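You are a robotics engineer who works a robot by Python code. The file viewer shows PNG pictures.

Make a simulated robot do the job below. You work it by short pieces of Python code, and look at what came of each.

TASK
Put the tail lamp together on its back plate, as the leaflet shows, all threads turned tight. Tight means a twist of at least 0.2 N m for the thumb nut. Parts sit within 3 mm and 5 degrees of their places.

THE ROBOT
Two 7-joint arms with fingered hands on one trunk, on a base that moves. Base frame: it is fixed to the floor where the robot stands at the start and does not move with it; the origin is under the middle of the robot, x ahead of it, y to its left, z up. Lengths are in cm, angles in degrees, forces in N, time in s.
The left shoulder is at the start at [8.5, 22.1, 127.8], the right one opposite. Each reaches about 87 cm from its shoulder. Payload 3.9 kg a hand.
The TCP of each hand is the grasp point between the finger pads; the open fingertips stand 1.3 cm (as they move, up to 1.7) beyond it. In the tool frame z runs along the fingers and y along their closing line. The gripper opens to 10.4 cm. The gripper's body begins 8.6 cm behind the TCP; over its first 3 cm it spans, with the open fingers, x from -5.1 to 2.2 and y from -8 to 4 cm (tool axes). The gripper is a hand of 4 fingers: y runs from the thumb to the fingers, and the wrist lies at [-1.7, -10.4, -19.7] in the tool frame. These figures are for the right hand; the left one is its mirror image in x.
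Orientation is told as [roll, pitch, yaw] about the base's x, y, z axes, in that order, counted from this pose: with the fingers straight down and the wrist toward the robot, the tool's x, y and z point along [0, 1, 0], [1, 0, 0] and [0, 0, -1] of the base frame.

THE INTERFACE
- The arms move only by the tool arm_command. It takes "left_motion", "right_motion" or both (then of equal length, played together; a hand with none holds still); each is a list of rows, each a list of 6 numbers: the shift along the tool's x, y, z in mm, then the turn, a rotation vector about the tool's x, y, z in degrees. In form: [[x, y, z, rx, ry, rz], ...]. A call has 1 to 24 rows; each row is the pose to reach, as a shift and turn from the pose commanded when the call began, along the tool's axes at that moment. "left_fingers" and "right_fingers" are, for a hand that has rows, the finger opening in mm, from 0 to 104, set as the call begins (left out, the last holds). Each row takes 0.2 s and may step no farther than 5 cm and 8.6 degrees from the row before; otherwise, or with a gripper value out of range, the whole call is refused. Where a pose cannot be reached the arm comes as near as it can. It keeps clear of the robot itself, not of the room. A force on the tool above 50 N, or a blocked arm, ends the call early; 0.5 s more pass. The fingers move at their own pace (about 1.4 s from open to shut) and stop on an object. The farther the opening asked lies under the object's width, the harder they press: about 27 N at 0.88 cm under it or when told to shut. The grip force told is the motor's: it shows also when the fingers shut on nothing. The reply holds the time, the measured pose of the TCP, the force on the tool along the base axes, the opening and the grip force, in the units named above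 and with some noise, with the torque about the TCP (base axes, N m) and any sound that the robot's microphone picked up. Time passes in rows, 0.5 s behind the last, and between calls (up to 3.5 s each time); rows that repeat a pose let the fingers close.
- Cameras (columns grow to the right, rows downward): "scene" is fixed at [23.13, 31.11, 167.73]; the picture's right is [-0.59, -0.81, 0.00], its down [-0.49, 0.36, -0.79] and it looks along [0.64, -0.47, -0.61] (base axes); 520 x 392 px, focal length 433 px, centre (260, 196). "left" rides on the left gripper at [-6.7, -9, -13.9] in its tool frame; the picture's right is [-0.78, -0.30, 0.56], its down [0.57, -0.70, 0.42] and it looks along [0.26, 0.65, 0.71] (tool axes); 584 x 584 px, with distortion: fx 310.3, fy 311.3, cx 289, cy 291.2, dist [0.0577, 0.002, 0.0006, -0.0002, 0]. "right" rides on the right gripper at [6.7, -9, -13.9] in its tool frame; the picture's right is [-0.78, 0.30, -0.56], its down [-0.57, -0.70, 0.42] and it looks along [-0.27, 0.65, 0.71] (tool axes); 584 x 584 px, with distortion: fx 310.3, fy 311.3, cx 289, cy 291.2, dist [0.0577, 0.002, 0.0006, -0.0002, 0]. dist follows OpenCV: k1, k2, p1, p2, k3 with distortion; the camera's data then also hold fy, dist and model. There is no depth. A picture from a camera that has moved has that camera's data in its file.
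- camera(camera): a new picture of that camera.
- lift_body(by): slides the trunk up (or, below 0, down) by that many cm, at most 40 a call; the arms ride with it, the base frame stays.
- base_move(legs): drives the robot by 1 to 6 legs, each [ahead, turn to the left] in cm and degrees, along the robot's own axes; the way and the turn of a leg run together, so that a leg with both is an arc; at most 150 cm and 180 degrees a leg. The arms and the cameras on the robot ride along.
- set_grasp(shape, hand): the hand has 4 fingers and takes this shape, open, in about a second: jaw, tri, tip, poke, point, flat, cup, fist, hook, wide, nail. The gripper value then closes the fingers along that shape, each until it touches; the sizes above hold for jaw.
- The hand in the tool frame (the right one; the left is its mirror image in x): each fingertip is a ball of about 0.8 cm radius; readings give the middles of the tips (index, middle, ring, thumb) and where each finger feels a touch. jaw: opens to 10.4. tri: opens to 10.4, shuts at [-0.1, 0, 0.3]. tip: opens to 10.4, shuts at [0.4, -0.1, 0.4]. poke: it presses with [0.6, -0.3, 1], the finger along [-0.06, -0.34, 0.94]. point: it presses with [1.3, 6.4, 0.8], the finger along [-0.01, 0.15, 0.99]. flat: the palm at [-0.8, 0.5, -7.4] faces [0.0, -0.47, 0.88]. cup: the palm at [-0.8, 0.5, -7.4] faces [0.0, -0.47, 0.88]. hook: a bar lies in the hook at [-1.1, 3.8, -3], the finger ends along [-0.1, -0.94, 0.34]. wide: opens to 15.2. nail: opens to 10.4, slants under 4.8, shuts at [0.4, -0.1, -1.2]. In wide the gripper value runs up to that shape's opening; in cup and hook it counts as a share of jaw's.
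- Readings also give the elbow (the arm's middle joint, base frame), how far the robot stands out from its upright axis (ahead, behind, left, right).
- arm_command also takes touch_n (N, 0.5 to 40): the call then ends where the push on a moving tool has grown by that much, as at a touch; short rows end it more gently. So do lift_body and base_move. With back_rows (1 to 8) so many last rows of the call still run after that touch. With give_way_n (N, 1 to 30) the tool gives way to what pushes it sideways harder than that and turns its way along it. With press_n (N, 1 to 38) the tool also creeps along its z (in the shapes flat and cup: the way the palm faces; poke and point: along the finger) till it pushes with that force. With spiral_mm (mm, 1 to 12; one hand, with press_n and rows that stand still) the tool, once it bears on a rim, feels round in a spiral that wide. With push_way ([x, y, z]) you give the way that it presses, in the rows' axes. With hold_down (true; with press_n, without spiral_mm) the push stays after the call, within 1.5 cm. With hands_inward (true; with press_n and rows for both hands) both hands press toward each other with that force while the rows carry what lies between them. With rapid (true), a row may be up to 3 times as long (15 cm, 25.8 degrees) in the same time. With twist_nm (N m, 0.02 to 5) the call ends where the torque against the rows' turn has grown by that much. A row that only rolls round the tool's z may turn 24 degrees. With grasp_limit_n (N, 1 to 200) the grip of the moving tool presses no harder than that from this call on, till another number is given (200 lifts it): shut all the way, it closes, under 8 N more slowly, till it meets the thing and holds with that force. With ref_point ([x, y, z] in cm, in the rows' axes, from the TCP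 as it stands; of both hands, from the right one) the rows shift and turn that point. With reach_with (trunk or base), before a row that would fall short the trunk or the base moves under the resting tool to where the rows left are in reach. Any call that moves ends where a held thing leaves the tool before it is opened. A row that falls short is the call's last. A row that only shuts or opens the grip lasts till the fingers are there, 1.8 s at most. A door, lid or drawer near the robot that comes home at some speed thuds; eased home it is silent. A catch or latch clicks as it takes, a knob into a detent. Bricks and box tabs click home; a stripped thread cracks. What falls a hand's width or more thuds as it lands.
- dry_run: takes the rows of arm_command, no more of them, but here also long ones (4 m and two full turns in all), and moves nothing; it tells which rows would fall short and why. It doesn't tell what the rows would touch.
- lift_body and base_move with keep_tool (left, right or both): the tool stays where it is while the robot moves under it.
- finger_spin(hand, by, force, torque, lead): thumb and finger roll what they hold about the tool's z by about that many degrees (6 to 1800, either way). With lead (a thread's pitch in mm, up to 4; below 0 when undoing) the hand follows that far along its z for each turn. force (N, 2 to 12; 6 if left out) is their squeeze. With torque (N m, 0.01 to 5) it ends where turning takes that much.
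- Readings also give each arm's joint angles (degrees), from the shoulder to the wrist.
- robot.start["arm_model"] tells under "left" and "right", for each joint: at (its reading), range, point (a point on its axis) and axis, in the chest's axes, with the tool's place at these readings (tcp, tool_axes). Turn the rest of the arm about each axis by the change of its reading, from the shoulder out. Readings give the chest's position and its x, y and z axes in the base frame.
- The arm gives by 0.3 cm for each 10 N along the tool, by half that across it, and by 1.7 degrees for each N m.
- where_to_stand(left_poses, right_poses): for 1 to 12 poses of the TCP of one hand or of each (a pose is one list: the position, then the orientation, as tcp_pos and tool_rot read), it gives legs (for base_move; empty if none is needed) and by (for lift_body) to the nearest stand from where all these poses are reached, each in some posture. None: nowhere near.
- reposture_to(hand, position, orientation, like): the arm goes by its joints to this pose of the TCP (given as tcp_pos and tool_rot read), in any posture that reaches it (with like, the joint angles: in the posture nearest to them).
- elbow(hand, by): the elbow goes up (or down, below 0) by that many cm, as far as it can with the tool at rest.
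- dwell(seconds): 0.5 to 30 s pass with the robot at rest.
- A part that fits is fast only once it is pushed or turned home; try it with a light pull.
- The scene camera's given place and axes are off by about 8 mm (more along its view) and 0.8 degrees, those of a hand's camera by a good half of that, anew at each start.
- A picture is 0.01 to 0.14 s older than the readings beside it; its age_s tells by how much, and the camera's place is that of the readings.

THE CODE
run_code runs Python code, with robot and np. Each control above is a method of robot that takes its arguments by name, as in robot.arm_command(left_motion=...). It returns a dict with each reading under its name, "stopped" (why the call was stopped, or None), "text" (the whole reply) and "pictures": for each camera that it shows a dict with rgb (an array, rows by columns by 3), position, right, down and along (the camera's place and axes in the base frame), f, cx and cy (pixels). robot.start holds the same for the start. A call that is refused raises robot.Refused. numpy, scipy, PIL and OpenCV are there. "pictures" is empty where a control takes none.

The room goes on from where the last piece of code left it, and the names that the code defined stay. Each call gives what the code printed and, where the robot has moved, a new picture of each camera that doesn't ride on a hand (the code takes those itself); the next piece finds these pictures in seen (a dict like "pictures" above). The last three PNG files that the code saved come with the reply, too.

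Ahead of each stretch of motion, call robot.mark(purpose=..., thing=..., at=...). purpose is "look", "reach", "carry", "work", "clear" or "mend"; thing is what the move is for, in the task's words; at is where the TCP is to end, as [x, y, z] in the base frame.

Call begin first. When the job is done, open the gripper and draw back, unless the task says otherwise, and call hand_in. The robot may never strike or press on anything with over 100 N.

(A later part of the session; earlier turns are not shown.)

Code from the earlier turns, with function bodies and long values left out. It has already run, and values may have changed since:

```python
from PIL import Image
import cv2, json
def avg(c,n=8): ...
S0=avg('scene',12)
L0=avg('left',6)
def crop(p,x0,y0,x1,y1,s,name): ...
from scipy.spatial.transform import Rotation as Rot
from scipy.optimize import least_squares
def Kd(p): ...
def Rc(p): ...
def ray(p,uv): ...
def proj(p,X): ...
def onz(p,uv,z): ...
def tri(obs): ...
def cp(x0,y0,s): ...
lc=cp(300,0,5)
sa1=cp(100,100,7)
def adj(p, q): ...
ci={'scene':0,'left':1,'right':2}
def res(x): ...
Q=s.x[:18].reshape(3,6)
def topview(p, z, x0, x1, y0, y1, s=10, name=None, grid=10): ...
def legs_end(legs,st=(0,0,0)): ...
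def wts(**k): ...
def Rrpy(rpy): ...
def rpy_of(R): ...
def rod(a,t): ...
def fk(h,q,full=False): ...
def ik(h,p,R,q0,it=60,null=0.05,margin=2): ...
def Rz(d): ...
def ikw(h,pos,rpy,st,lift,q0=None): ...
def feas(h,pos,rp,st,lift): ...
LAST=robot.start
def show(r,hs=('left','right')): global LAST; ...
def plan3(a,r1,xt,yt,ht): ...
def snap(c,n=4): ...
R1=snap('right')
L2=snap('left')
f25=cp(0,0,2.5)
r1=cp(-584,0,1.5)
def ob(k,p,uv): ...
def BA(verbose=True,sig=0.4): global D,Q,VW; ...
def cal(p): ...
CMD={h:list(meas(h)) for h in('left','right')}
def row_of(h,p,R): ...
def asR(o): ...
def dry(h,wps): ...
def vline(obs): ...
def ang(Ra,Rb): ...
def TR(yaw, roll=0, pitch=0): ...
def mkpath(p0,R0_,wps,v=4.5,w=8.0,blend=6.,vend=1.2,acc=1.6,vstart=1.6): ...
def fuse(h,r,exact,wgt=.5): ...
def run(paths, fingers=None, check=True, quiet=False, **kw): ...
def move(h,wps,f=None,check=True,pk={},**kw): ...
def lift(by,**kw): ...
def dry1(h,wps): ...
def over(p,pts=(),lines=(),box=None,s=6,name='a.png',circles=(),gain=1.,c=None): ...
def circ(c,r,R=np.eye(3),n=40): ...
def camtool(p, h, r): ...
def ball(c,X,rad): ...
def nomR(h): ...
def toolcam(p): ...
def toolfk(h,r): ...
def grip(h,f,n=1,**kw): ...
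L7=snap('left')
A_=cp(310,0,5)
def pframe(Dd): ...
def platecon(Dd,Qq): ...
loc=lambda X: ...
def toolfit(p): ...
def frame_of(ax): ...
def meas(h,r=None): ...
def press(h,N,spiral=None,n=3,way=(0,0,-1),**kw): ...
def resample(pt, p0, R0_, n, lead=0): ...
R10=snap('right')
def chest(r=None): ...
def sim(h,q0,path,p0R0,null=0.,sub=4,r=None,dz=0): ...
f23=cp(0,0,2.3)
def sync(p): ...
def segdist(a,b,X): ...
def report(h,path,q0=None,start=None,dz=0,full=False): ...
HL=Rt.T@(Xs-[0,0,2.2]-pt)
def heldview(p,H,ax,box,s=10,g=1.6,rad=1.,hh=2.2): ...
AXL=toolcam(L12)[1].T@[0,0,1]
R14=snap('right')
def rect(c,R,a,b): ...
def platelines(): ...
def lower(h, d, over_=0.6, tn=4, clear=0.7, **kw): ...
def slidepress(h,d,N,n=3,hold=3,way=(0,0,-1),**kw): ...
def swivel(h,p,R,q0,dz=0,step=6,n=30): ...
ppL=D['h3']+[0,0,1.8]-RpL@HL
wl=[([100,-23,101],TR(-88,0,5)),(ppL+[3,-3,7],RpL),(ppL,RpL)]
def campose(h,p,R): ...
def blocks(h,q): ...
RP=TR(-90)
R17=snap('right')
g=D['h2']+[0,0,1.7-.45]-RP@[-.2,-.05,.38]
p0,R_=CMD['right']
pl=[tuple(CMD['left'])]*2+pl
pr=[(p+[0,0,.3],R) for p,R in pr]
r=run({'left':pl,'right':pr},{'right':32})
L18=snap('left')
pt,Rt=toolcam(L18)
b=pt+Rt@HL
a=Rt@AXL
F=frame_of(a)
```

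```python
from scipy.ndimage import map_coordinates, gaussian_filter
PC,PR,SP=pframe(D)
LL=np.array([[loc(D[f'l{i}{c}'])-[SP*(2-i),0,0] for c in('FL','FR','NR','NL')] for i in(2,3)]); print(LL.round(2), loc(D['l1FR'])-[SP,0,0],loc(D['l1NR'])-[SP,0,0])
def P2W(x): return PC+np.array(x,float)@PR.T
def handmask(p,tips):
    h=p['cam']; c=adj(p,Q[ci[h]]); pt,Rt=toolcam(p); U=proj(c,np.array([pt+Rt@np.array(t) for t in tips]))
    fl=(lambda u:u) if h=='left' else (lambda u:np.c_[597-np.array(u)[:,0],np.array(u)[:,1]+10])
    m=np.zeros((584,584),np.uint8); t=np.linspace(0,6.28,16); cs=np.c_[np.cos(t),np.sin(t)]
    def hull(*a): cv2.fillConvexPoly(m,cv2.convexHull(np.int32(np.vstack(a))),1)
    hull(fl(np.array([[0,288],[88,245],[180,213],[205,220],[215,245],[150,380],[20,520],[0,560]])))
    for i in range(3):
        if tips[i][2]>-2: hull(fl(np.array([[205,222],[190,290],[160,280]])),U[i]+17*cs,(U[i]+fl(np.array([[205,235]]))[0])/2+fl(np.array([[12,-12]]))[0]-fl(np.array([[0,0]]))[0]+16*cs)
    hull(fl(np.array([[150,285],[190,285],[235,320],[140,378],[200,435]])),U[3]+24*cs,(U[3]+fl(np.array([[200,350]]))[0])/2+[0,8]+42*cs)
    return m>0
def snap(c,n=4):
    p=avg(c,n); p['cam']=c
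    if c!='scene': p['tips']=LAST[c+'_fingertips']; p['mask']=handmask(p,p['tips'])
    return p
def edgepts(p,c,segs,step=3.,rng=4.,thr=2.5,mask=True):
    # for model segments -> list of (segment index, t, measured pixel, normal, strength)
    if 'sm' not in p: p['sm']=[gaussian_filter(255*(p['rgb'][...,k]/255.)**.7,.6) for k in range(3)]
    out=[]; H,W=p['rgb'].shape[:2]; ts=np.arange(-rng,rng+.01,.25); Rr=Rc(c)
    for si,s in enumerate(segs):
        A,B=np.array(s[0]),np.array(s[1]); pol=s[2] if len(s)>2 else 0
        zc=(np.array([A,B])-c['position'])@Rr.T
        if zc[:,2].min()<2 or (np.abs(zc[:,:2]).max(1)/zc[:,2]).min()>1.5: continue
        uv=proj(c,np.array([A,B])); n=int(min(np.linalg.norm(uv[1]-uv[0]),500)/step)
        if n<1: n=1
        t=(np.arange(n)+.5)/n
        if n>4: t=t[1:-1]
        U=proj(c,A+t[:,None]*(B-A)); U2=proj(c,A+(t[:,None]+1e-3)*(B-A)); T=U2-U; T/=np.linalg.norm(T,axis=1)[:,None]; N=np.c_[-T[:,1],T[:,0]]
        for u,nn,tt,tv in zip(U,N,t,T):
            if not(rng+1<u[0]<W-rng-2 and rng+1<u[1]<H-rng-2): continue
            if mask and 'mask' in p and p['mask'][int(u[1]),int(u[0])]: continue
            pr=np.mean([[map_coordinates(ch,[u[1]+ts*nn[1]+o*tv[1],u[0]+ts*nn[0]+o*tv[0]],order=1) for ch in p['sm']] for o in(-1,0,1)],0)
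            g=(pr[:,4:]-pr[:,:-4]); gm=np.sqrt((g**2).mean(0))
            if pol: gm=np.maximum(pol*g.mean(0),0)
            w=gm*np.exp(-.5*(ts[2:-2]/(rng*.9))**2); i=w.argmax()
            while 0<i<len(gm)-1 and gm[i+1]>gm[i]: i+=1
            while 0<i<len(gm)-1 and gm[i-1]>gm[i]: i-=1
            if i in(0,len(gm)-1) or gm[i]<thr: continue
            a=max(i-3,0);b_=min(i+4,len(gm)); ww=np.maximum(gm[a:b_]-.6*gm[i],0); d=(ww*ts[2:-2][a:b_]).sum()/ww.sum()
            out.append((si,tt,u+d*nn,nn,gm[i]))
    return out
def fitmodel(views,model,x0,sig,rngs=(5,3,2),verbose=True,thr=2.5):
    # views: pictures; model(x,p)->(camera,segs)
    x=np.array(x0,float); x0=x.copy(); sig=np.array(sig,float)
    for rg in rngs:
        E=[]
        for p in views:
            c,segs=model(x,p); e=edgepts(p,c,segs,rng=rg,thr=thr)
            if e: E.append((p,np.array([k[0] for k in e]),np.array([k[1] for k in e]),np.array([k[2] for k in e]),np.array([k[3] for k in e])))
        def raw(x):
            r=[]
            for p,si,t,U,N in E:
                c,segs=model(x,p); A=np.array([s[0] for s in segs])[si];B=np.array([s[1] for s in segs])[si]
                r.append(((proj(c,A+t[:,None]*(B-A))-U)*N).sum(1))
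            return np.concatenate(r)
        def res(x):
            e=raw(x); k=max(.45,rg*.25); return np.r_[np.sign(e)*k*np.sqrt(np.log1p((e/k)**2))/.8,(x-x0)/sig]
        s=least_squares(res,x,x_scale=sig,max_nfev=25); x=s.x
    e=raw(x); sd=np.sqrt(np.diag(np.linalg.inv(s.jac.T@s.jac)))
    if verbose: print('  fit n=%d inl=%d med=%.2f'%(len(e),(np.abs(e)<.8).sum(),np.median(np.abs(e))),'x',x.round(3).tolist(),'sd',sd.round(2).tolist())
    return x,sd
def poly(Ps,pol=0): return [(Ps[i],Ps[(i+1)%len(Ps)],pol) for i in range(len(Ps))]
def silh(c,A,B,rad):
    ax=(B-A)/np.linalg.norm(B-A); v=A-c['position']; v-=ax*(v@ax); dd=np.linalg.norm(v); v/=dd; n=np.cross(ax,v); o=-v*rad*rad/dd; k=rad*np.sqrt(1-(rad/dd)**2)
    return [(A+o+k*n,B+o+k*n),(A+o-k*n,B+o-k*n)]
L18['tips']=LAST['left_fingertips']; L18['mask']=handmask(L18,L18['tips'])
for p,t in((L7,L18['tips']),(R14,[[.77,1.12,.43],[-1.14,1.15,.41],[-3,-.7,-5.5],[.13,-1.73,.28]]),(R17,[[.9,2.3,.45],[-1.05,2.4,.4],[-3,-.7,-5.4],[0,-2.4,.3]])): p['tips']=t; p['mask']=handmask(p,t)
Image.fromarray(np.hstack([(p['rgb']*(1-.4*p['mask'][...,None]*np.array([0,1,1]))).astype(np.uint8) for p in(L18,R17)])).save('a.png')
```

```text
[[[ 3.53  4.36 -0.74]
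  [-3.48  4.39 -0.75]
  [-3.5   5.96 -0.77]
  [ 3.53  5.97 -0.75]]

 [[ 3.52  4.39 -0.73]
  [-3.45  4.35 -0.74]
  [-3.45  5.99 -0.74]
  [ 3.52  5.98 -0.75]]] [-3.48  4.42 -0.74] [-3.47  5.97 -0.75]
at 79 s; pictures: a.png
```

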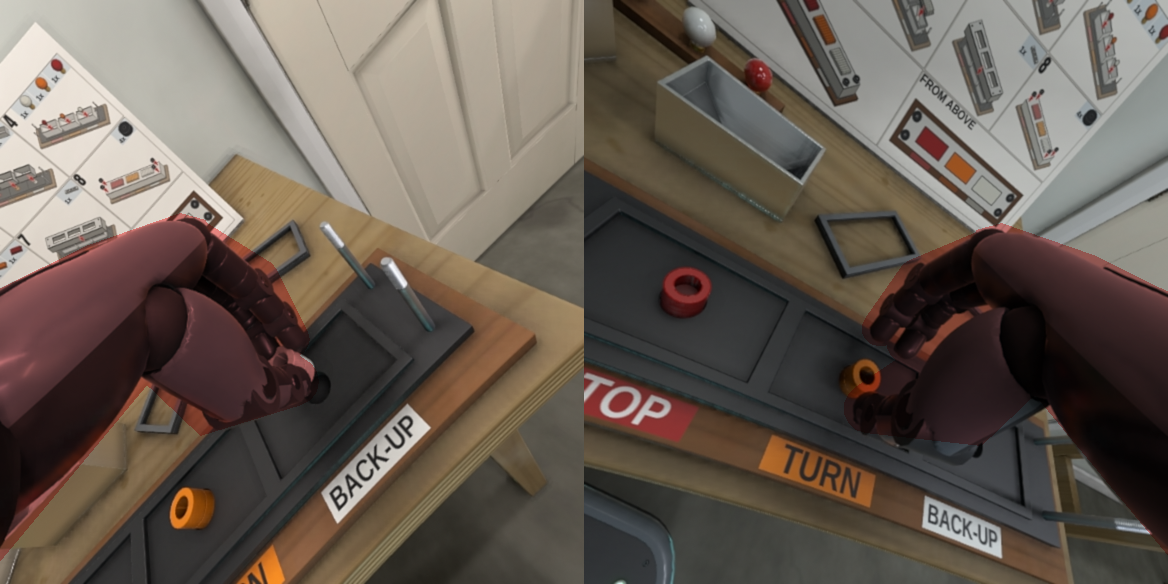

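```python
print('plate NR',loc(onz(cal(L7),A_(959,378),PC[2])),'board',loc(D['bNR']),loc(D['bFR']),loc(D['bNL']),'rim',loc(onz(cal(L7),A_(767,650),PC[2]+.33)))
PD=np.array([3.5,4.38,5.98,-.75,18.58,2.6,.3,6.78,SP,20.2,4.0,21.5,6.15,-5.4,-.8,0.02])
def platesegs(c,d=None,studs=True,full=True):
    lu,v0,v1,lz,su,sv,sr,sh,sp,pu,pv,bu,bn,bf,bz,lo=PD if d is None else d; S=[]
    for i in(1,0,-1): S+=poly([P2W([sp*i+lo+a,b,lz]) for a,b in((lu,v0),(-lu,v0),(-lu,v1),(lu,v1))])
    if studs:
        for a in(1,-1):
            for b in(1,-1): S+=silh(c,P2W([a*su,b*sv,1.5]),P2W([a*su,b*sv,sh-.2]),sr)
    if full:
        cl=loc(c['position'])
        for a in(1,-1):
            z=0 if cl[0]*a<pu else bz
            S+=[(P2W([a*pu,-pv,z]),P2W([a*pu,pv,z]))]
            if cl[0]*a<bu: S+=[(P2W([a*bu,bf,bz]),P2W([a*bu,bn,bz]))]
        S+=[(P2W([-pu,-pv,0]),P2W([pu,-pv,0])),(P2W([-bu,bf,bz]),P2W([bu,bf,bz]))]
    return S
VS=[L7,R14,R17,L18]
def base_cam(p): return adj(p,Q[ci[p['cam']]])
def m_all(x,p):
    j=[v is p for v in VS].index(True); c=adj(base_cam(p),x[16+6*j:22+6*j]); return c,platesegs(c,x[:16])
x,sd=fitmodel(VS,m_all,np.r_[PD,np.zeros(6*len(VS))],np.r_[[.05]*4,.05,.03,.03,.001,.02,.2,.2,.2,.001,.2,.1,.03,[.1]*6*len(VS)],rngs=(6,4,2.5,2))
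PD=x[:16]
def setfit(p,c): p['fit']={k:c[k] for k in('position','right','down','along')}
for p in VS[1:]: setfit(p,m_all(x,p)[0])
ims=[over(p,[],[list(s[:2]) for s in platesegs(cal(p))]+platelines()[:6],box=b,s=2,gain=1.8,name=None)[0] for p,b in((L18,[100,150,584,584]),(R14,[0,150,484,584]))]
Image.fromarray(np.hstack(ims)).save('a.png')
```

```text
plate NR [-19.84   4.18   0.  ] board [-21.48   6.12  -0.94] [-21.37  -5.38  -0.95] [21.45  6.01 -0.95] rim [-16.51   3.33   0.33]
  fit n=2007 inl=1953 med=0.13 x [3.506, 4.4, 6.016, -0.868, 18.574, 2.599, 0.289, 6.78, 10.994, 20.039, 4.038, 21.399, 6.15, -5.382, -0.844, 0.008, 0.047, -0.006, -0.035, 0.043, 0.09, -0.048, -0.125, 0.078, 0.009, -0.014, -0.042, -0.178, -0.046, 0.233, 0.136, 0.326, -0.321, 0.07, -0.014, -0.103, 0.028, -0.099, -0.05, -0.018] sd [0.01, 0.01, 0.01, 0.02, 0.02, 0.01, 0.0, 0.0, 0.01, 0.03, 0.02, 0.03, 0.0, 0.02, 0.02, 0.01, 0.02, 0.03, 0.03, 0.05, 0.06, 0.02, 0.03, 0.03, 0.04, 0.07, 0.06, 0.03, 0.03, 0.03, 0.03, 0.06, 0.06, 0.03, 0.03, 0.03, 0.03, 0.07, 0.07, 0.02]
at 79 s; pictures: a.png
```

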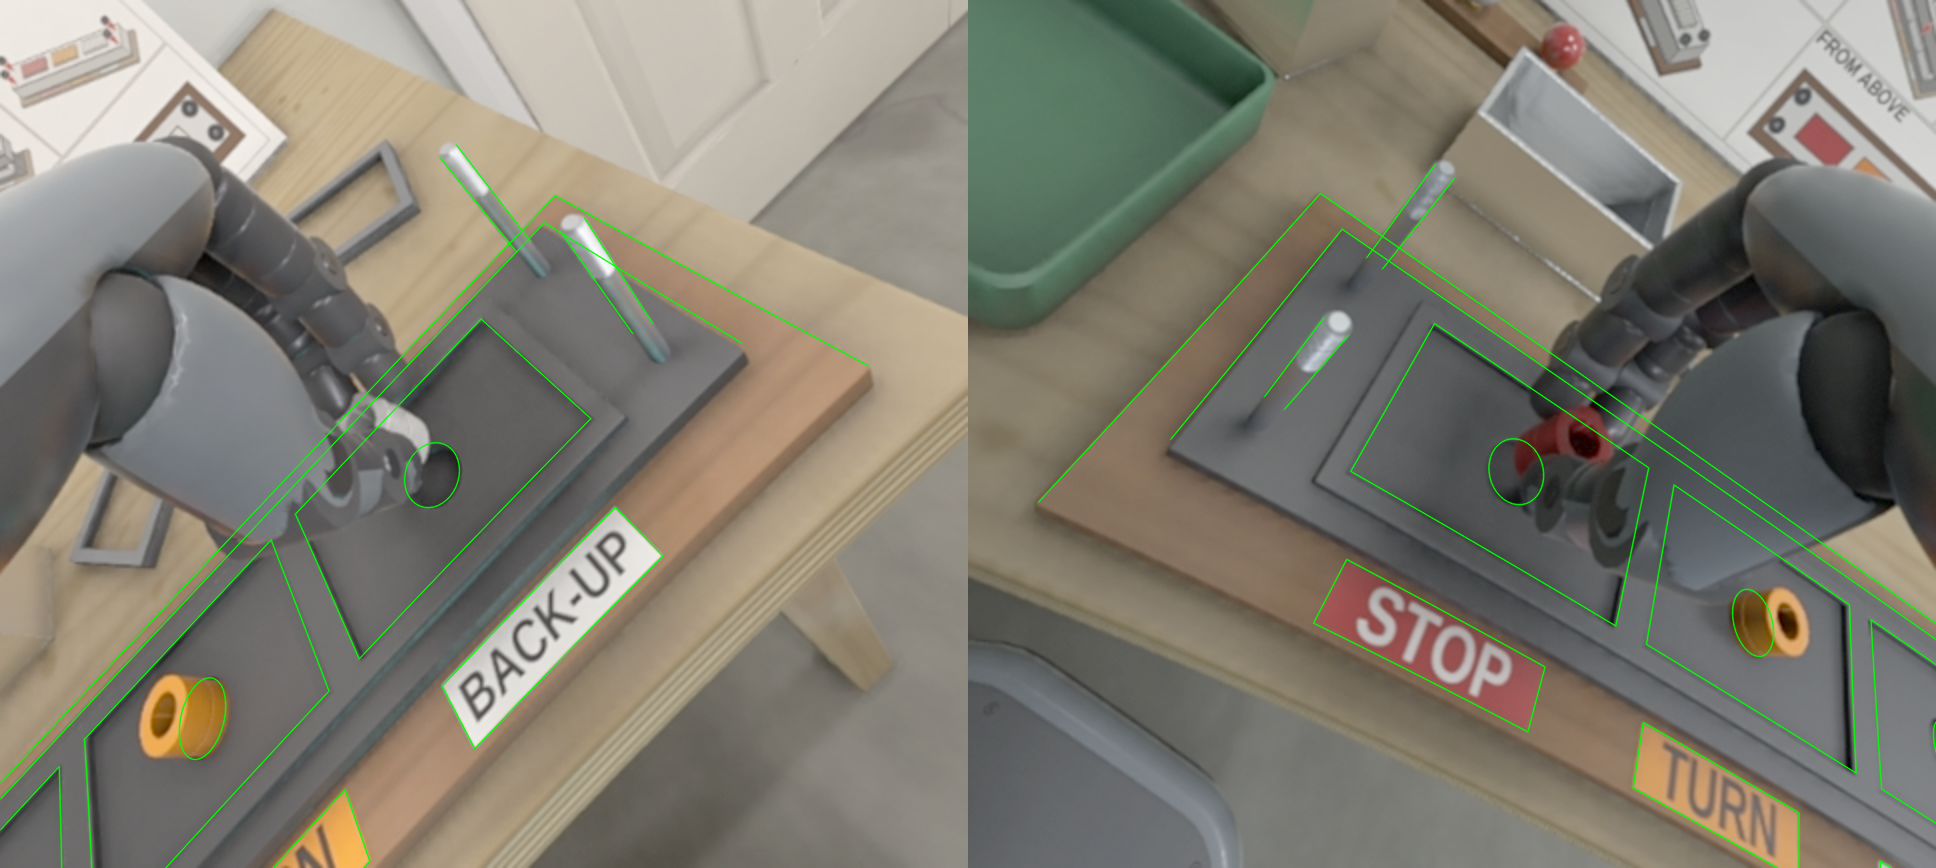

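```python
def circsegs(c0,r,R=np.eye(3),n=24,pol=0): return poly(list(circ(c0,r/np.cos(np.pi/n/1.3),R,n+1)[:-1]),pol)
def polar(c,A,B,inside):
    # polarity so that the side of 'inside' is the darker one
    u=proj(c,np.array([A,A+(B-A)*1e-2,A+(inside-A)*1e-2])); T=u[1]-u[0]; N=np.array([-T[1],T[0]]); return -1 if N@(u[2]-u[0])>0 else 1
def pocketsegs(c,i,a=4.85,b=2.75,z=.3):
    S=[]; cl=loc(c['position'])-[SP*i,0,0]; o=np.array([SP*i,0,z]); ctr=P2W(o)
    E=[([a,-b],[-a,-b],cl[1]>-b+3),([a,b],[a,-b],cl[0]<a-4),([-a,b],[-a,-b],cl[0]>-a+4)]
    for A,B,vis in E:
        if vis: A=P2W(o+[*A,0]);B=P2W(o+[*B,0]); S.append((A,B,polar(c,A,B,ctr)))
    return S
STATE={id(L7):'hhh',id(R14):'hsh',id(R17):'ssh',id(L18):'ssh'}
def m_all(x,p):
    j=[v is p for v in VS].index(True); c=adj(base_cam(p),x[20+6*j:26+6*j]); S=platesegs(c,x[:16]); c0=base_cam(p)
    for i,st in zip((1,0,-1),STATE[id(p)]):
        S+=pocketsegs(c0,i,*x[16:19]); S+=circsegs(P2W([SP*i,0,0]),1.05) if st=='h' else circsegs(P2W([SP*i,0,x[19]]),1.)
    return c,S
SP=11.0; PD[[4,5,8]]=18.6,2.6,11.0
x,sd=fitmodel(VS,m_all,np.r_[PD,4.85,2.75,.3,1.7,np.zeros(6*len(VS))],np.r_[[.05]*4,.02,.01,.03,.001,.001,.2,.2,.2,.001,.2,.1,.01,.05,.05,.05,.05,[.1]*6*len(VS)],rngs=(4,2.5,2))
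PD=x[:16].copy(); PK3=x[16:19].copy(); SOCKH=x[19]
for p in VS[1:]: setfit(p,m_all(x,p)[0])
print(x[20:].reshape(-1,6))
def locate(p,st='sss',extra=None,studs=True,full=True,rngs=(5,3,2),hide=None):
    c0=base_cam(p); fixed=[]
    for i,s_ in zip((1,0,-1),st):
        if s_ in'hs': fixed+=pocketsegs(c0,i,*PK3)+(circsegs(P2W([SP*i,0,0]),1.05) if s_=='h' else circsegs(P2W([SP*i,0,SOCKH]),1.))
    fixed+=platesegs(c0,None,studs,full)+(extra or [])
    x,sd=fitmodel([p],lambda x,p:(adj(c0,x),fixed),np.zeros(6),[.1]*3+[.08]*3,rngs=rngs); setfit(p,adj(c0,x)); return fixed
pt,Rt=toolfit(L18); b0=pt+Rt@HL; top=onz(cal(L18),cp(250,330,12)(366,374),b0[2]+2.2); bW=top-[0,0,2.2]; print(b0-D['h3'],bW-P2W([-SP,0,0]))
over(L18,[top],[circ(bW,1),circ(top,1),circ(P2W([-SP,0,0]),1.05)],box=[250,330,350,410],s=10,gain=1.8);
```

```text
fit n=2859 inl=2791 med=0.08 x [3.509, 4.387, 6.012, -0.753, 18.595, 2.599, 0.292, 6.78, 11.0, 19.953, 4.181, 21.448, 6.15, -5.483, -0.788, 0.001, 4.908, 2.81, 0.321, 1.716, 0.012, -0.058, -0.122, 0.037, -0.055, -0.014, -0.046, 0.021, -0.149, 0.092, -0.033, -0.14, -0.018, 0.024, -0.098, 0.109, -0.01, -0.21, -0.062, -0.18, -0.083, -0.07, -0.129, -0.029] sd [0.0, 0.01, 0.01, 0.01, 0.01, 0.0, 0.0, 0.0, 0.0, 0.01, 0.01, 0.01, 0.0, 0.02, 0.01, 0.01, 0.01, 0.01, 0.01, 0.02, 0.02, 0.02, 0.01, 0.04, 0.05, 0.01, 0.02, 0.02, 0.02, 0.06, 0.05, 0.03, 0.02, 0.02, 0.01, 0.06, 0.05, 0.02, 0.02, 0.02, 0.02, 0.06, 0.06, 0.02]
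[[ 0.01 -0.06 -0.12  0.04 -0.06 -0.01]
 [-0.05  0.02 -0.15  0.09 -0.03 -0.14]
 [-0.02  0.02 -0.1   0.11 -0.01 -0.21]
 [-0.06 -0.18 -0.08 -0.07 -0.13 -0.03]]
[-0.3  -0.13  1.92] [-0.18 -0.22  1.91]
at 79 s; pictures: a.png
```

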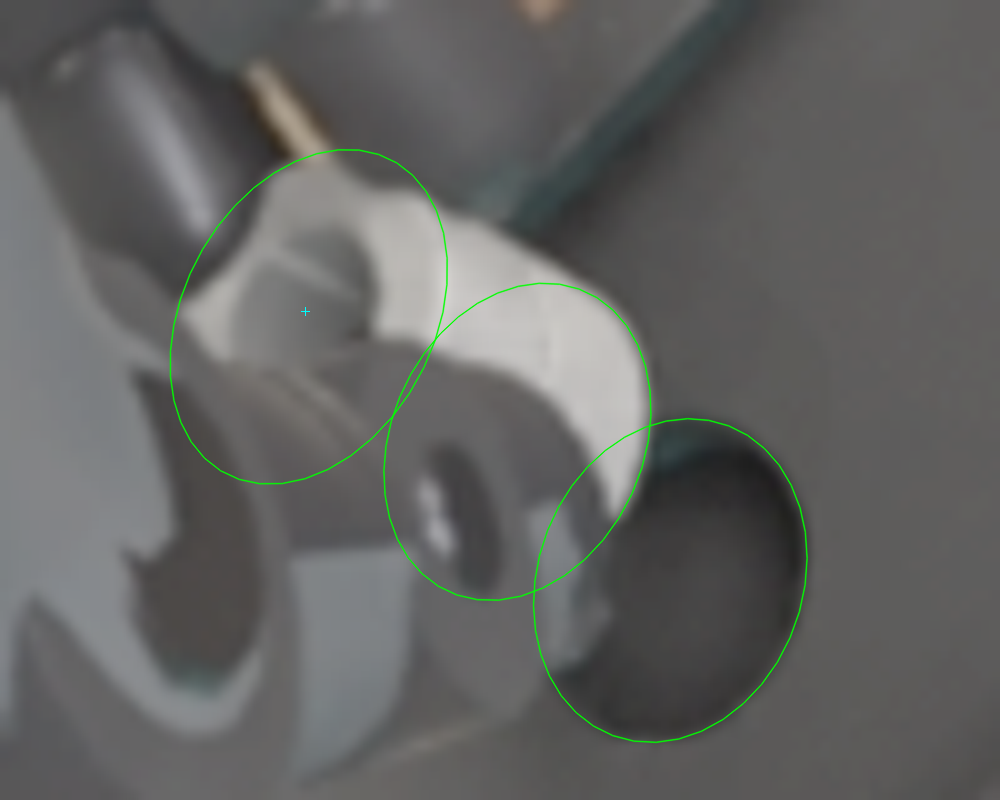

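```python
robot.mark(purpose='work',thing='white socket',at=[66.1,-8.7,91.8])
r=slidepress('left',[.18,.22,0],8,n=2,hold=10)
L19=snap('left'); locate(L19,'ss-')
over(L19,[P2W([-SP,0,1.7])],[circ(P2W([-SP,0,1.7]),1),circ(P2W([-SP,0,0]),1.05)],box=[250,325,335,400],s=10,gain=1.8);
```

```text
t 81.5 stopped: None base [88.53, 25.73, -93.2] chest [88.47, 25.95, 137.07]
  left [65.98, -8.66, 91.72] [-0.8, -5.3, -99.8] F [-1.0, 0.6, 8.0] T [0.02, -0.01, 0.02] gap 0.88 gf 12.4 q [30.1, -1.8, -88.8, 83.9, -13.6, -84.7, 93.1] elb [104.65, 3.79, 111.83]
  + left_mean force [-0.63, 0.26, 2.41]
  + left_touch [[-0.26, 0.46, 0.41], [0.98, 0.51, 0.35], None, [0.17, -1.12, 0.28]]
  + right_mean force [-0.14, -0.01, -0.06]
  + left joints allow a turn about the tool's z of [100.0, 0.0]
  + heard snap
  moved [ 0.19  0.29 -2.32] now [65.98 -8.67 91.74]
  fit n=586 inl=573 med=0.07 x [0.004, -0.172, -0.029, 0.031, -0.016, -0.051] sd [0.02, 0.02, 0.01, 0.05, 0.05, 0.02]
at 82 s; pictures: scene, a.png
```

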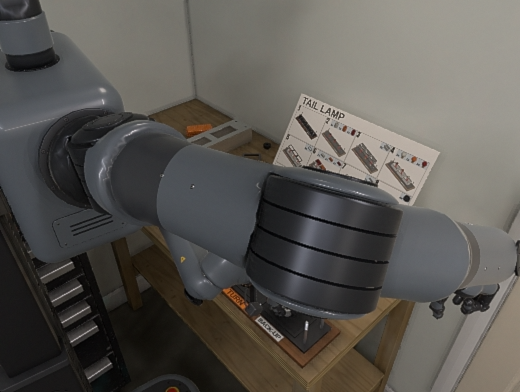

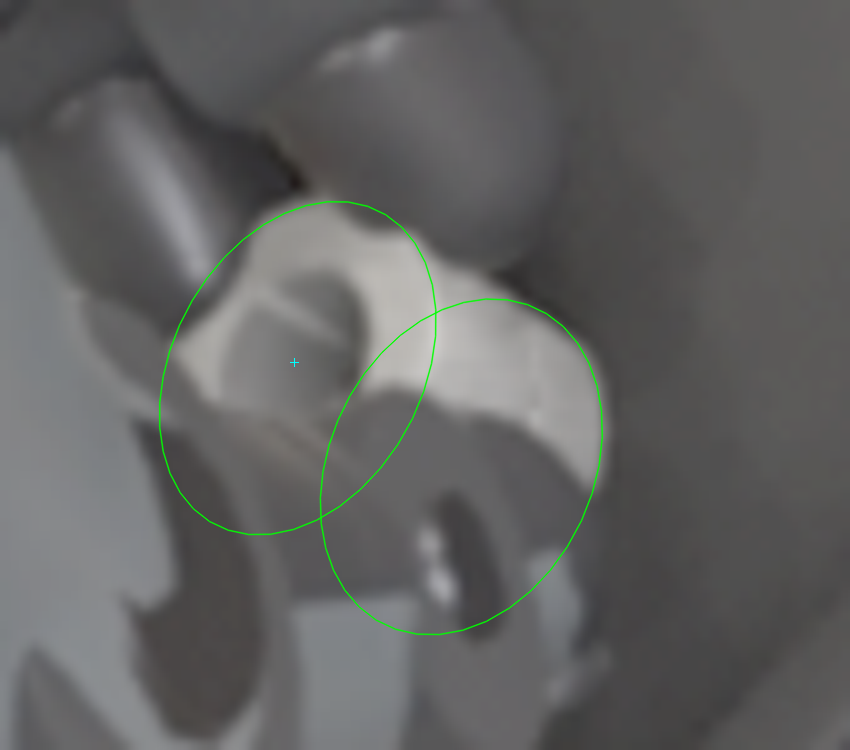

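```python
r14=cp(0,150,3)
c1=[tri([(cal(R14),r14(837,70)),(cal(R10),f23(228,992)),(cal(L7),f25(324,1238)),(cal(L0),lc(1082,197))]),
    tri([(cal(R14),r14(1070,273)),(cal(R10),f23(620,1231)),(cal(L7),f25(427,992)),(cal(L0),lc(1400,222))]),
    tri([(cal(R14),r14(765,170)),(cal(L7),f25(358,1350)),(cal(L0),lc(928,345))]),
    tri([(cal(L7),f25(474,1058)),(cal(L0),lc(1200,392))])]
for c in c1: print(*c)
P4=np.array([c[0] for c in c1]); print(np.linalg.norm(P4[0]-P4[1]),np.linalg.norm(P4[0]-P4[2]),P4.mean(0),np.degrees(np.arctan2(*(P4[0]-P4[1]+P4[2]-P4[3])[1::-1])))
zt=P4[:,2].mean()
for nm,p,uvs in [('r2',L0,[lc(783,125),lc(930,197),lc(765,322),lc(640,240)]),('r3',S0,[sa1(190,290),sa1(380,302),sa1(348,362),sa1(150,348)]),('r3',R1,[r1(1293,398),r1(1318,389)])]:
    X=onz(cal(p),np.array(uvs),zt); print(nm,X,X.mean(0),np.linalg.norm(np.diff(X,axis=0),axis=1),np.degrees(np.arctan2(*np.diff(X,axis=0).T[1::-1])))
over(R10,box=[0,400,300,584],s=5,gain=1.8); over(L2,box=[400,500,584,584],s=7,gain=1.3,name='b.png');
```

```text
[ 97.53 -20.92  92.74] [[-0.6, 0.6], [-1.5, 1.0], [-0.2, -0.0], [0.7, -0.8]]
[ 88.13 -21.99  92.64] [[0.2, 0.5], [-1.7, -0.3], [-0.4, -0.4], [0.2, -0.2]]
[ 96.96 -15.73  92.61] [[0.4, -0.2], [1.2, -0.3], [-0.2, -0.4]]
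[ 87.39 -16.58  92.82] [[-0.1, 0.1], [0.0, 0.0]]
9.462304048917762 5.215033967698407 [ 92.5 -18.8  92.7] 5.756142741969918
r2 [[112.08 -20.82  92.7 ]
 [102.71 -19.77  92.7 ]
 [103.44 -14.62  92.7 ]
 [112.84 -15.69  92.7 ]] [107.77 -17.72  92.7 ] [9.43 5.2  9.45] [173.6   81.88  -6.52]
r3 [[148.66  -7.46  92.7 ]
 [142.43 -14.24  92.7 ]
 [138.49 -10.79  92.7 ]
 [144.89  -3.97  92.7 ]] [143.62  -9.11  92.7 ] [9.2  5.24 9.36] [-132.61  138.85   46.81]
r3 [[145.36  -3.9   92.7 ]
 [149.05  -7.69  92.7 ]] [147.2   -5.79  92.7 ] [5.29] [-45.83]
at 82 s; pictures: a.png, b.png
```

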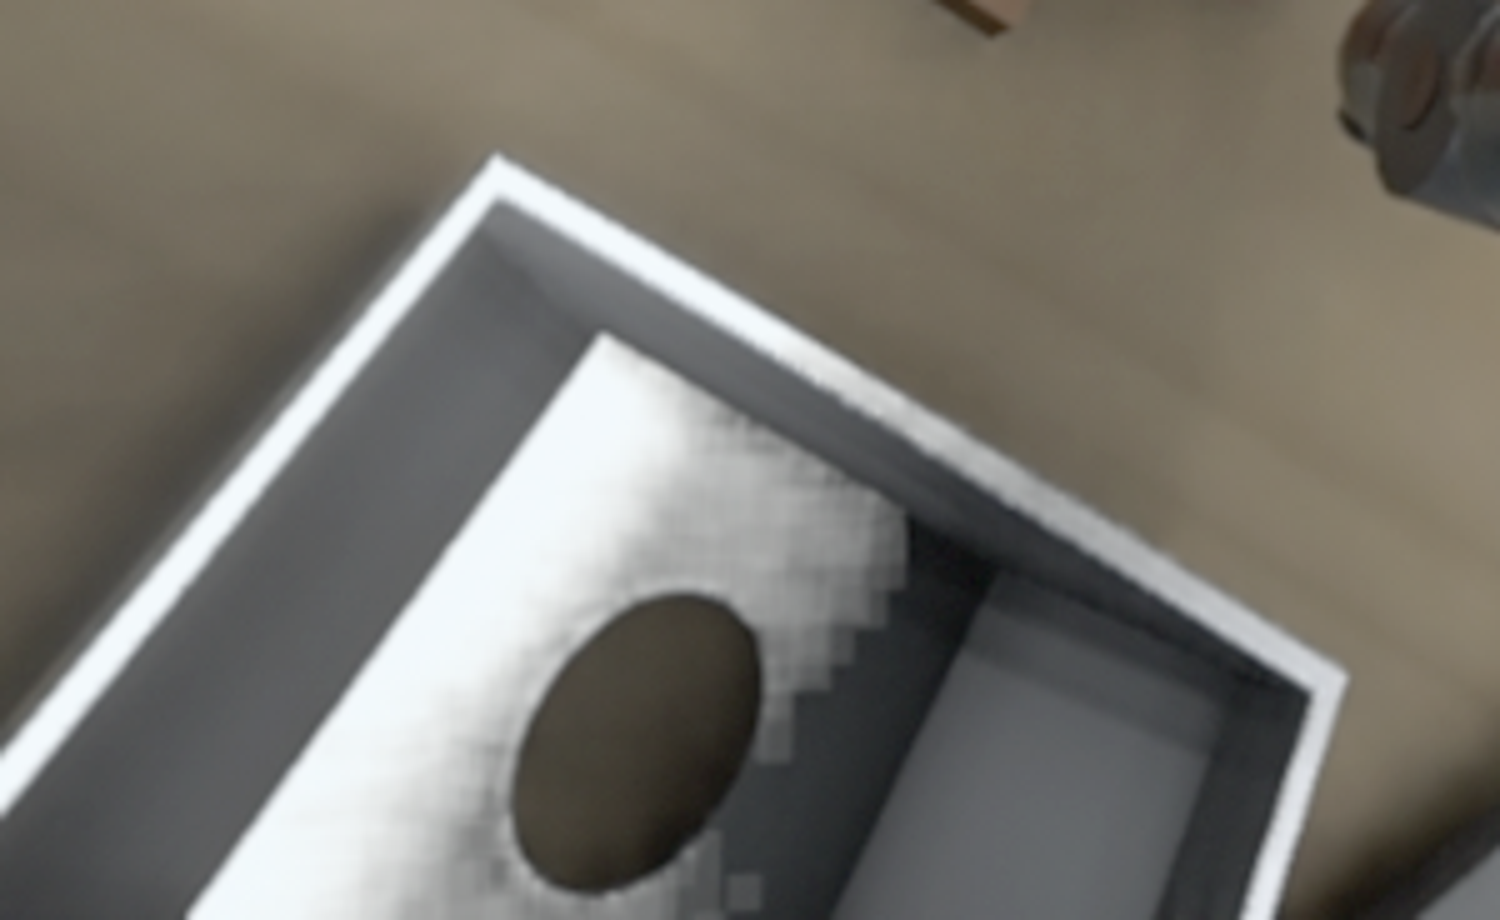

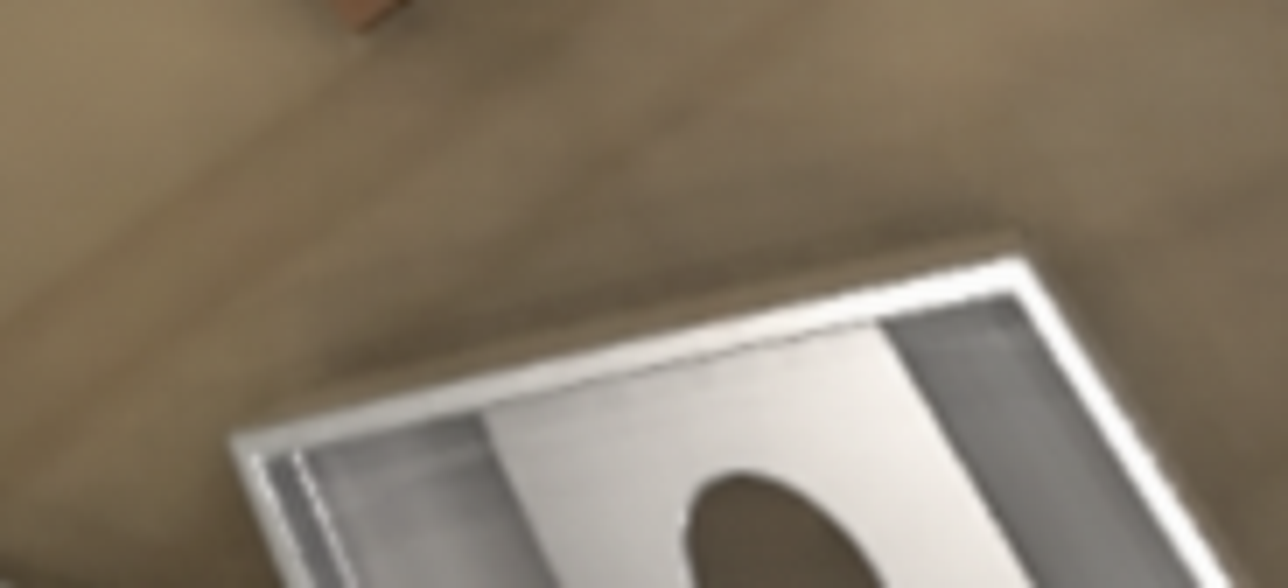

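```python
ZT=88.1
REF={1:[92.5,-18.8,5.8],2:[107.77,-17.72,-6.4],3:[143.9,-9.15,46.]}
def boxsegs(c,ctr,R,a,b,h,wall=None,bottom=True):
    # ctr: middle of the underside
    W=lambda x,y,z: ctr+R@np.array([x,y,z]); cl=R.T@(c['position']-ctr); S=[]
    cs=[(a,b),(-a,b),(-a,-b),(a,-b)]; S+=poly([W(x,y,h) for x,y in cs])
    if wall: S+=poly([W(x-np.sign(x)*wall,y-np.sign(y)*wall,h) for x,y in cs])
    vis=[cl[1]>b,cl[0]<-a,cl[1]<-b,cl[0]>a]
    if bottom:
        for i in range(4):
            if vis[i]: S.append((W(*cs[i],0),W(*cs[(i+1)%4],0)))
            if vis[i] or vis[i-1]: S.append((W(*cs[i],0),W(*cs[i],h)))
    return S
def release_path(h,wps,up=.3,n=2,**pk):
    p0,R_=CMD[h]; p0=p0+[0,0,up]
    return [(p0,R_)]*n+mkpath(p0,R_,[(p0+[0,0,w[0]],R_) if np.isscalar(w[0]) else w for w in wps],**pk)
x,y,yw=REF[1]; Rg=TR(yw-90); g=np.array([x,y,91.9])-Rg@[.05,0,0]
pl=release_path('left',[(4.5,),([x-6,y+1.5,99],Rg),(g+[0,0,5.5],Rg),(g,Rg)],blend=3,v=4,vend=.6)
report('left',pl)
robot.mark(purpose='reach',thing='reflector',at=list(map(float,g)))
r=run({'left':pl},{'left':72})
L20=snap('left')
def fitbox(views,x0,dims,sig=(.3,.3,.1,2,.001,.001),wall=None,bottom=True,rngs=(6,3,2),dsig=1e-3):
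    def mdl(x,p):
        c=cal(p); R=Rz(x[3])@Rot.from_rotvec(np.radians([x[4],x[5],0])).as_matrix(); return c,boxsegs(c,x[:3],R,*x[6:9],wall,bottom)
    x,sd=fitmodel(views,mdl,np.r_[x0,dims],np.r_[sig,np.ones(3)*dsig],rngs=rngs); return x,mdl
xr,mdl=fitbox([L20,R14,R17,R10],[x,y,ZT,yw,0,0],[4.7,2.6,4.6],wall=.2,dsig=.1)
over(L20,[],[list(s[:2]) for s in mdl(xr,L20)[1]],box=[150,150,500,500],s=3.5,gain=1.3);
```

```text
left rows 14 link-axis dist {'chest': 22.5, 'studs': 14.8, 'bench': 17.9, 'leaf': 32.9} min elbow z 111.8 ikerr 0.0 margins [ 83  21  58  24 150  19  79] end q [ 17  36 -67 112  -7 -79  86] elb [124.   7. 114.]
t 84.7 stopped: None base [88.53, 25.73, -93.2] chest [88.48, 25.78, 136.95]
  left [92.66, -18.89, 91.22] [0.1, 0.2, -84.3] F [0.5, 0.7, 0.0] T [-0.01, -0.02, -0.02] gap 7.32 gf 0.2 q [19.3, 38.0, -69.7, 112.3, -6.8, -79.0, 88.4] elb [124.56, 5.92, 114.4]
  + left joints allow a turn about the tool's z of [90.0, -70.0]
  !! off by [ 0.22 -0.15 -0.69] [ 0.13 -0.07 -0.09]
  err [ 0.22 -0.15 -0.69] [ 0.13 -0.07 -0.09]
  fit n=836 inl=558 med=0.44 x [92.551, -18.859, 88.307, 6.248, -0.0, -0.0, 4.694, 2.647, 4.399] sd [0.0, 0.01, 0.02, 0.06, 0.0, 0.0, 0.0, 0.0, 0.02]
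at 85 s; pictures: scene, a.png
```

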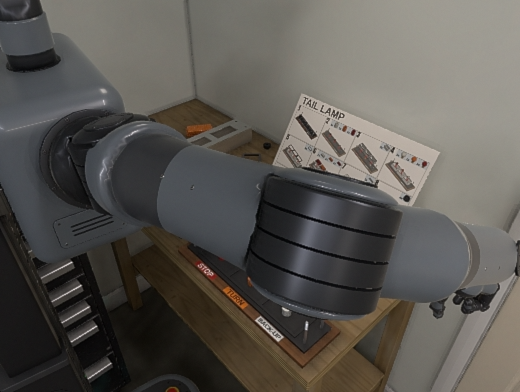

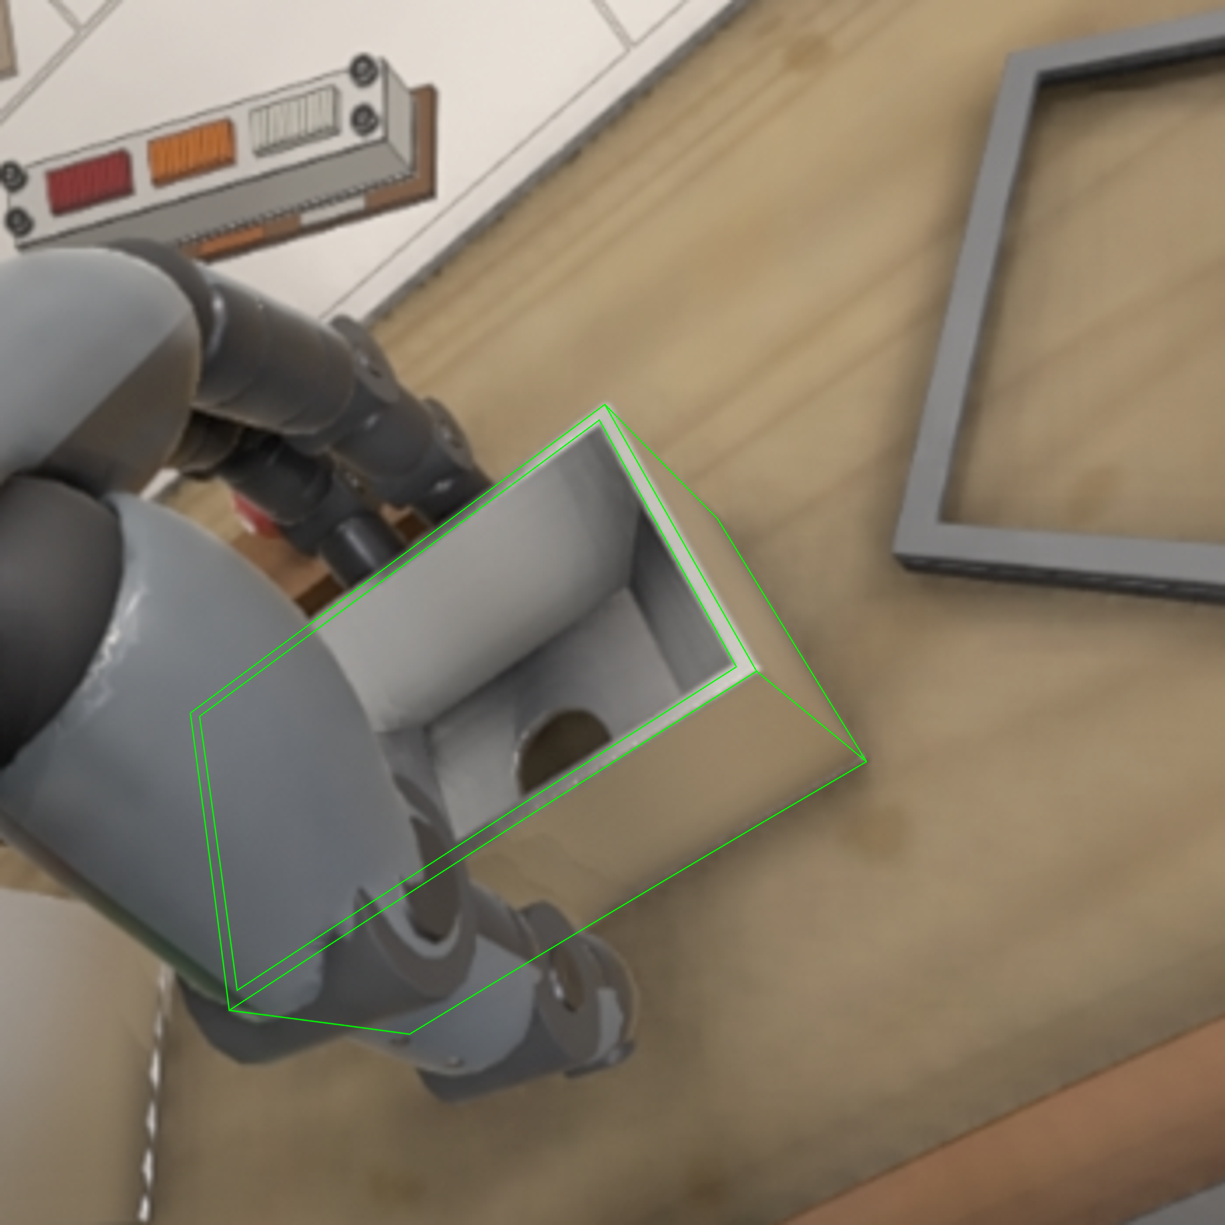

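```python
r=grip('left',0,grasp_limit_n=12)
L21=snap('left')
xr2,mdl=fitbox([L21],[*xr[:2],88.2,xr[3],0,0],[4.7,2.62,4.5],sig=(.3,.3,.1,2,1,1),wall=.22,dsig=.05)
over(L21,[],[list(s[:2]) for s in mdl(xr2,L21)[1]],box=[200,230,430,470],s=5,gain=1.3);
```

```text
t 86.2 stopped: None base [88.53, 25.73, -93.2] chest [88.44, 25.77, 136.95]
  left [92.61, -18.89, 91.23] [0.0, 0.2, -84.3] F [0.4, 1.0, -0.3] T [0.02, -0.02, 0.01] gap 4.9 gf 11.5 q [19.3, 38.0, -69.7, 112.3, -6.8, -79.0, 88.4] elb [124.56, 5.92, 114.4]
  + left_mean force [-0.04, 0.14, 0.16]
  + left_touch [[-1.0, 2.51, 0.43], [1.1, 2.49, 0.4], None, [0.07, -2.75, 0.25]]
  + right_mean force [-0.11, -0.24, 0.02]
  + left joints allow a turn about the tool's z of [90.0, -70.0]
  tips [[-1.0, 3.1, 0.41], [1.16, 3.14, 0.43], [3.07, -0.75, -5.75], [0.0, -3.45, 0.3]]
  fit n=163 inl=157 med=0.34 x [92.582, -18.772, 88.209, 7.035, -0.775, -0.847, 4.682, 2.607, 4.499] sd [0.05, 0.05, 0.09, 0.2, 0.3, 0.19, 0.05, 0.02, 0.05]
at 86 s; pictures: scene, a.png
```

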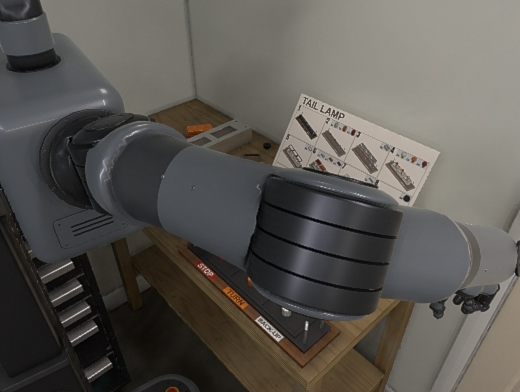

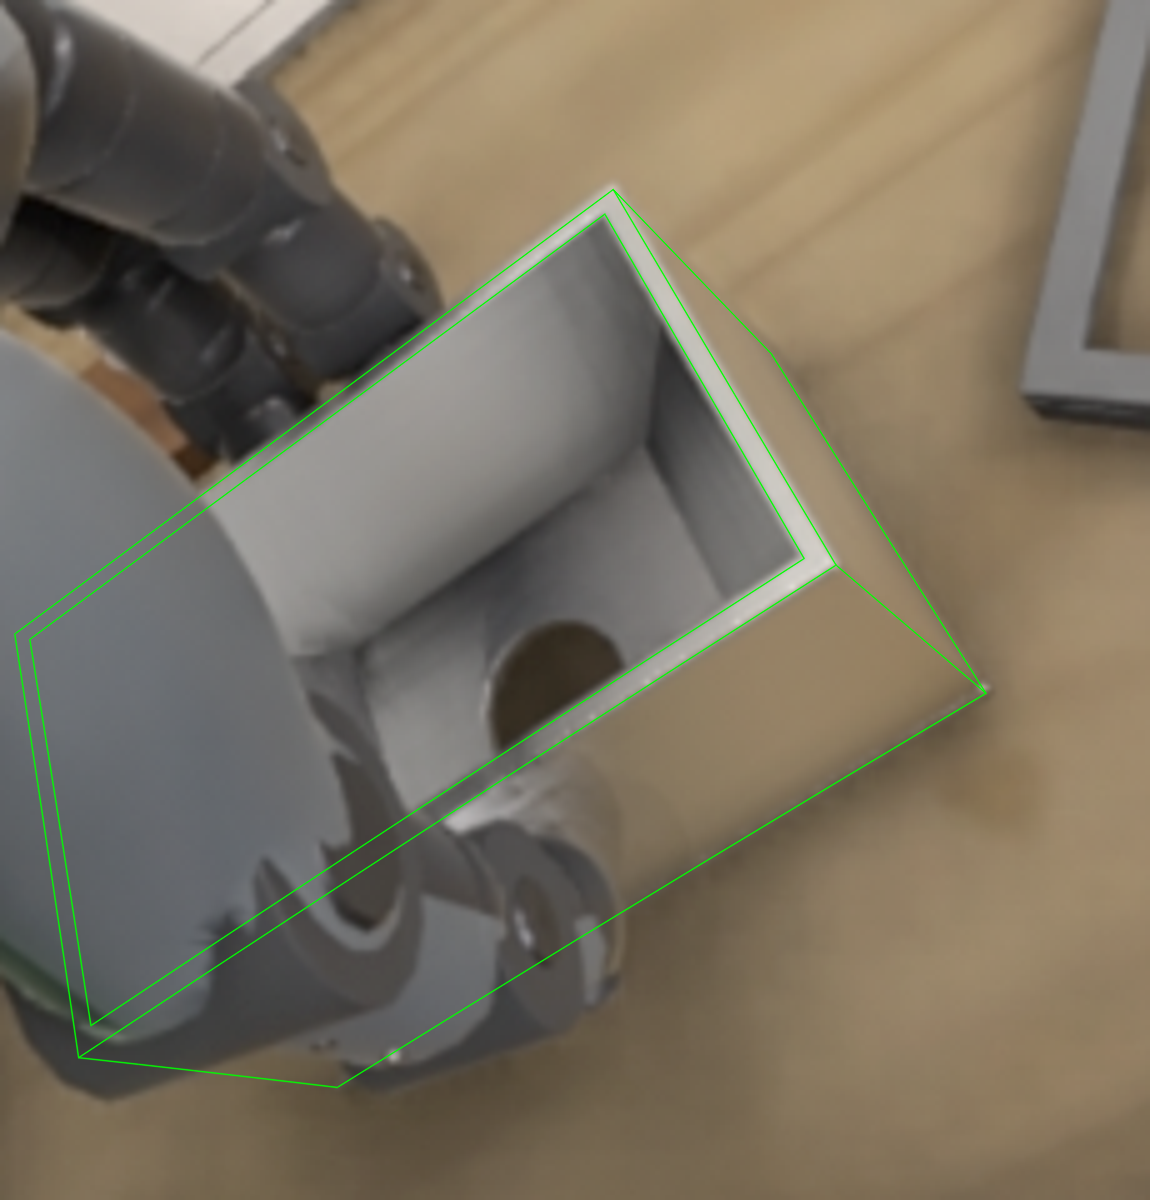

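```python
RD=[4.7,2.6,4.5]
def inhand(p,ctr,R):
    pt,Rt=toolfit(p); return Rt.T@(np.array(ctr)-pt),Rt.T@R
def partpose(p,H):
    pt,Rt=toolfit(p); return pt+Rt@H[0],Rt@H[1]
def toolfor(H,ctr,R):
    Rt=R@H[1].T; return np.array(ctr)-Rt@H[0],Rt
def hullmask(p,pts,grow=4):
    m=np.zeros((584,584),np.uint8); cv2.fillConvexPoly(m,cv2.convexHull(np.int32(np.clip(proj(cal(p),np.array(pts)),-3000,3000))),1); return cv2.dilate(m,np.ones((2*grow+1,)*2,np.uint8))>0
def boxpts(ctr,R,a,b,h): return [ctr+R@[x,y,z] for x in(a,-a) for y in(b,-b) for z in(0,h)]
def locate2(p,st,occl=(),**kw):
    m0=p['mask'].copy()
    for pts in occl: p['mask']=p['mask']|hullmask(p,pts)
    S=locate(p,st,**kw); p['mask']=m0; return S
def refit(p,ctr,R,segf,sig=(.2,.2,.06,1.,1.,1.5),rngs=(5,3,2),views=None,**kw):
    def mdl(x,p):
        c=cal(p); return c,segf(c,ctr+x[:3],Rot.from_rotvec(np.radians(x[3:])).as_matrix()@R)
    x,sd=fitmodel(views or [p],mdl,np.zeros(6),sig,rngs=rngs,**kw); return ctr+x[:3],Rot.from_rotvec(np.radians(x[3:])).as_matrix()@R
def rel(ctr,R,i=0):
    e=np.degrees(Rot.from_matrix(PR.T@R).as_rotvec()); print('  part in plate frame',(loc(ctr)-[SP*i,0,0]).round(2),'rot',e.round(1))
refl=lambda c,ctr,R: boxsegs(c,ctr,R,*RD,wall=.22)
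def L2S(S): return [list(s[:2]) for s in S]
ctr,Rr=refit(L21,np.array([*xr2[:2],88.2]),Rz(xr2[3]),refl,sig=(.3,.3,.03,.1,.1,2)); H=inhand(L21,ctr,Rr); print(H[0],np.degrees(Rot.from_matrix(H[1]@(Rrpy([0,0,-90]))).as_rotvec()))
tp,tR=toolfor(H,P2W([-SP,0,2.5]),PR)
p0,R_=CMD['left']
pl=mkpath(p0,R_,[(p0+[0,0,6.5],R_),(tp+[2,-1,2.5],tR),(tp,tR)],v=4,blend=3,vend=.7); report('left',pl)
robot.mark(purpose='carry',thing='reflector',at=list(map(float,tp-[0,0,2.5])))
r=run({'left':pl})
L22=snap('left'); S=locate2(L22,'ss-',[boxpts(*partpose(L22,H),*RD)])
ctr,Rr=refit(L22,*partpose(L22,H),refl); rel(ctr,Rr,-1)
over(L22,[],L2S(S+refl(cal(L22),ctr,Rr))+[rect(P2W([-SP,0,.32]),PR,4.9,2.8)],box=[120,170,520,570],s=3.2,gain=1.6);
```

```text
fit n=169 inl=117 med=0.61 x [-0.032, 0.059, -0.01, -0.117, -0.132, 0.015] sd [0.01, 0.02, 0.03, 0.09, 0.09, 0.17]
[-0.04 -0.23  3.02] [-0.29  0.04 -1.36]
left rows 12 link-axis dist {'chest': 23.8, 'studs': 15.6, 'bench': 18.4, 'leaf': 33.1} min elbow z 111.9 ikerr 0.0 margins [ 85  15  63  23 156  12  73] end q [ 31  -7 -83  84  -7 -99  98] elb [102.   4. 113.]
t 89.0 stopped: None base [88.53, 25.73, -93.2] chest [88.42, 25.95, 136.95]
  left [66.09, -9.04, 95.86] [-0.1, 0.2, -84.7] F [-0.6, -0.3, -0.9] T [0.0, 0.04, -0.03] gap 4.81 gf 11.7 q [40.8, -5.4, -87.8, 86.6, 3.5, -100.4, 106.2] elb [101.53, -0.07, 115.04]
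  + left_touch [[-0.99, 2.57, 0.36], [1.11, 2.49, 0.41], None, [-0.05, -2.89, 0.39]]
  + left joints allow a turn about the tool's z of [110.0, -10.0]
  err [-0.32 -0.01  0.17] [0.15 0.05 0.1 ]
  fit n=650 inl=626 med=0.13 x [0.014, -0.078, -0.14, -0.059, -0.119, -0.049] sd [0.02, 0.02, 0.01, 0.05, 0.04, 0.03]
  fit n=186 inl=170 med=0.27 x [-0.09, 0.076, 0.078, 0.352, 0.434, -0.325] sd [0.01, 0.01, 0.03, 0.15, 0.15, 0.12]
  part in plate frame [-0.45  0.16  2.89] rot [ 0.5  0.4 -0.1]
at 89 s; pictures: scene, a.png
```

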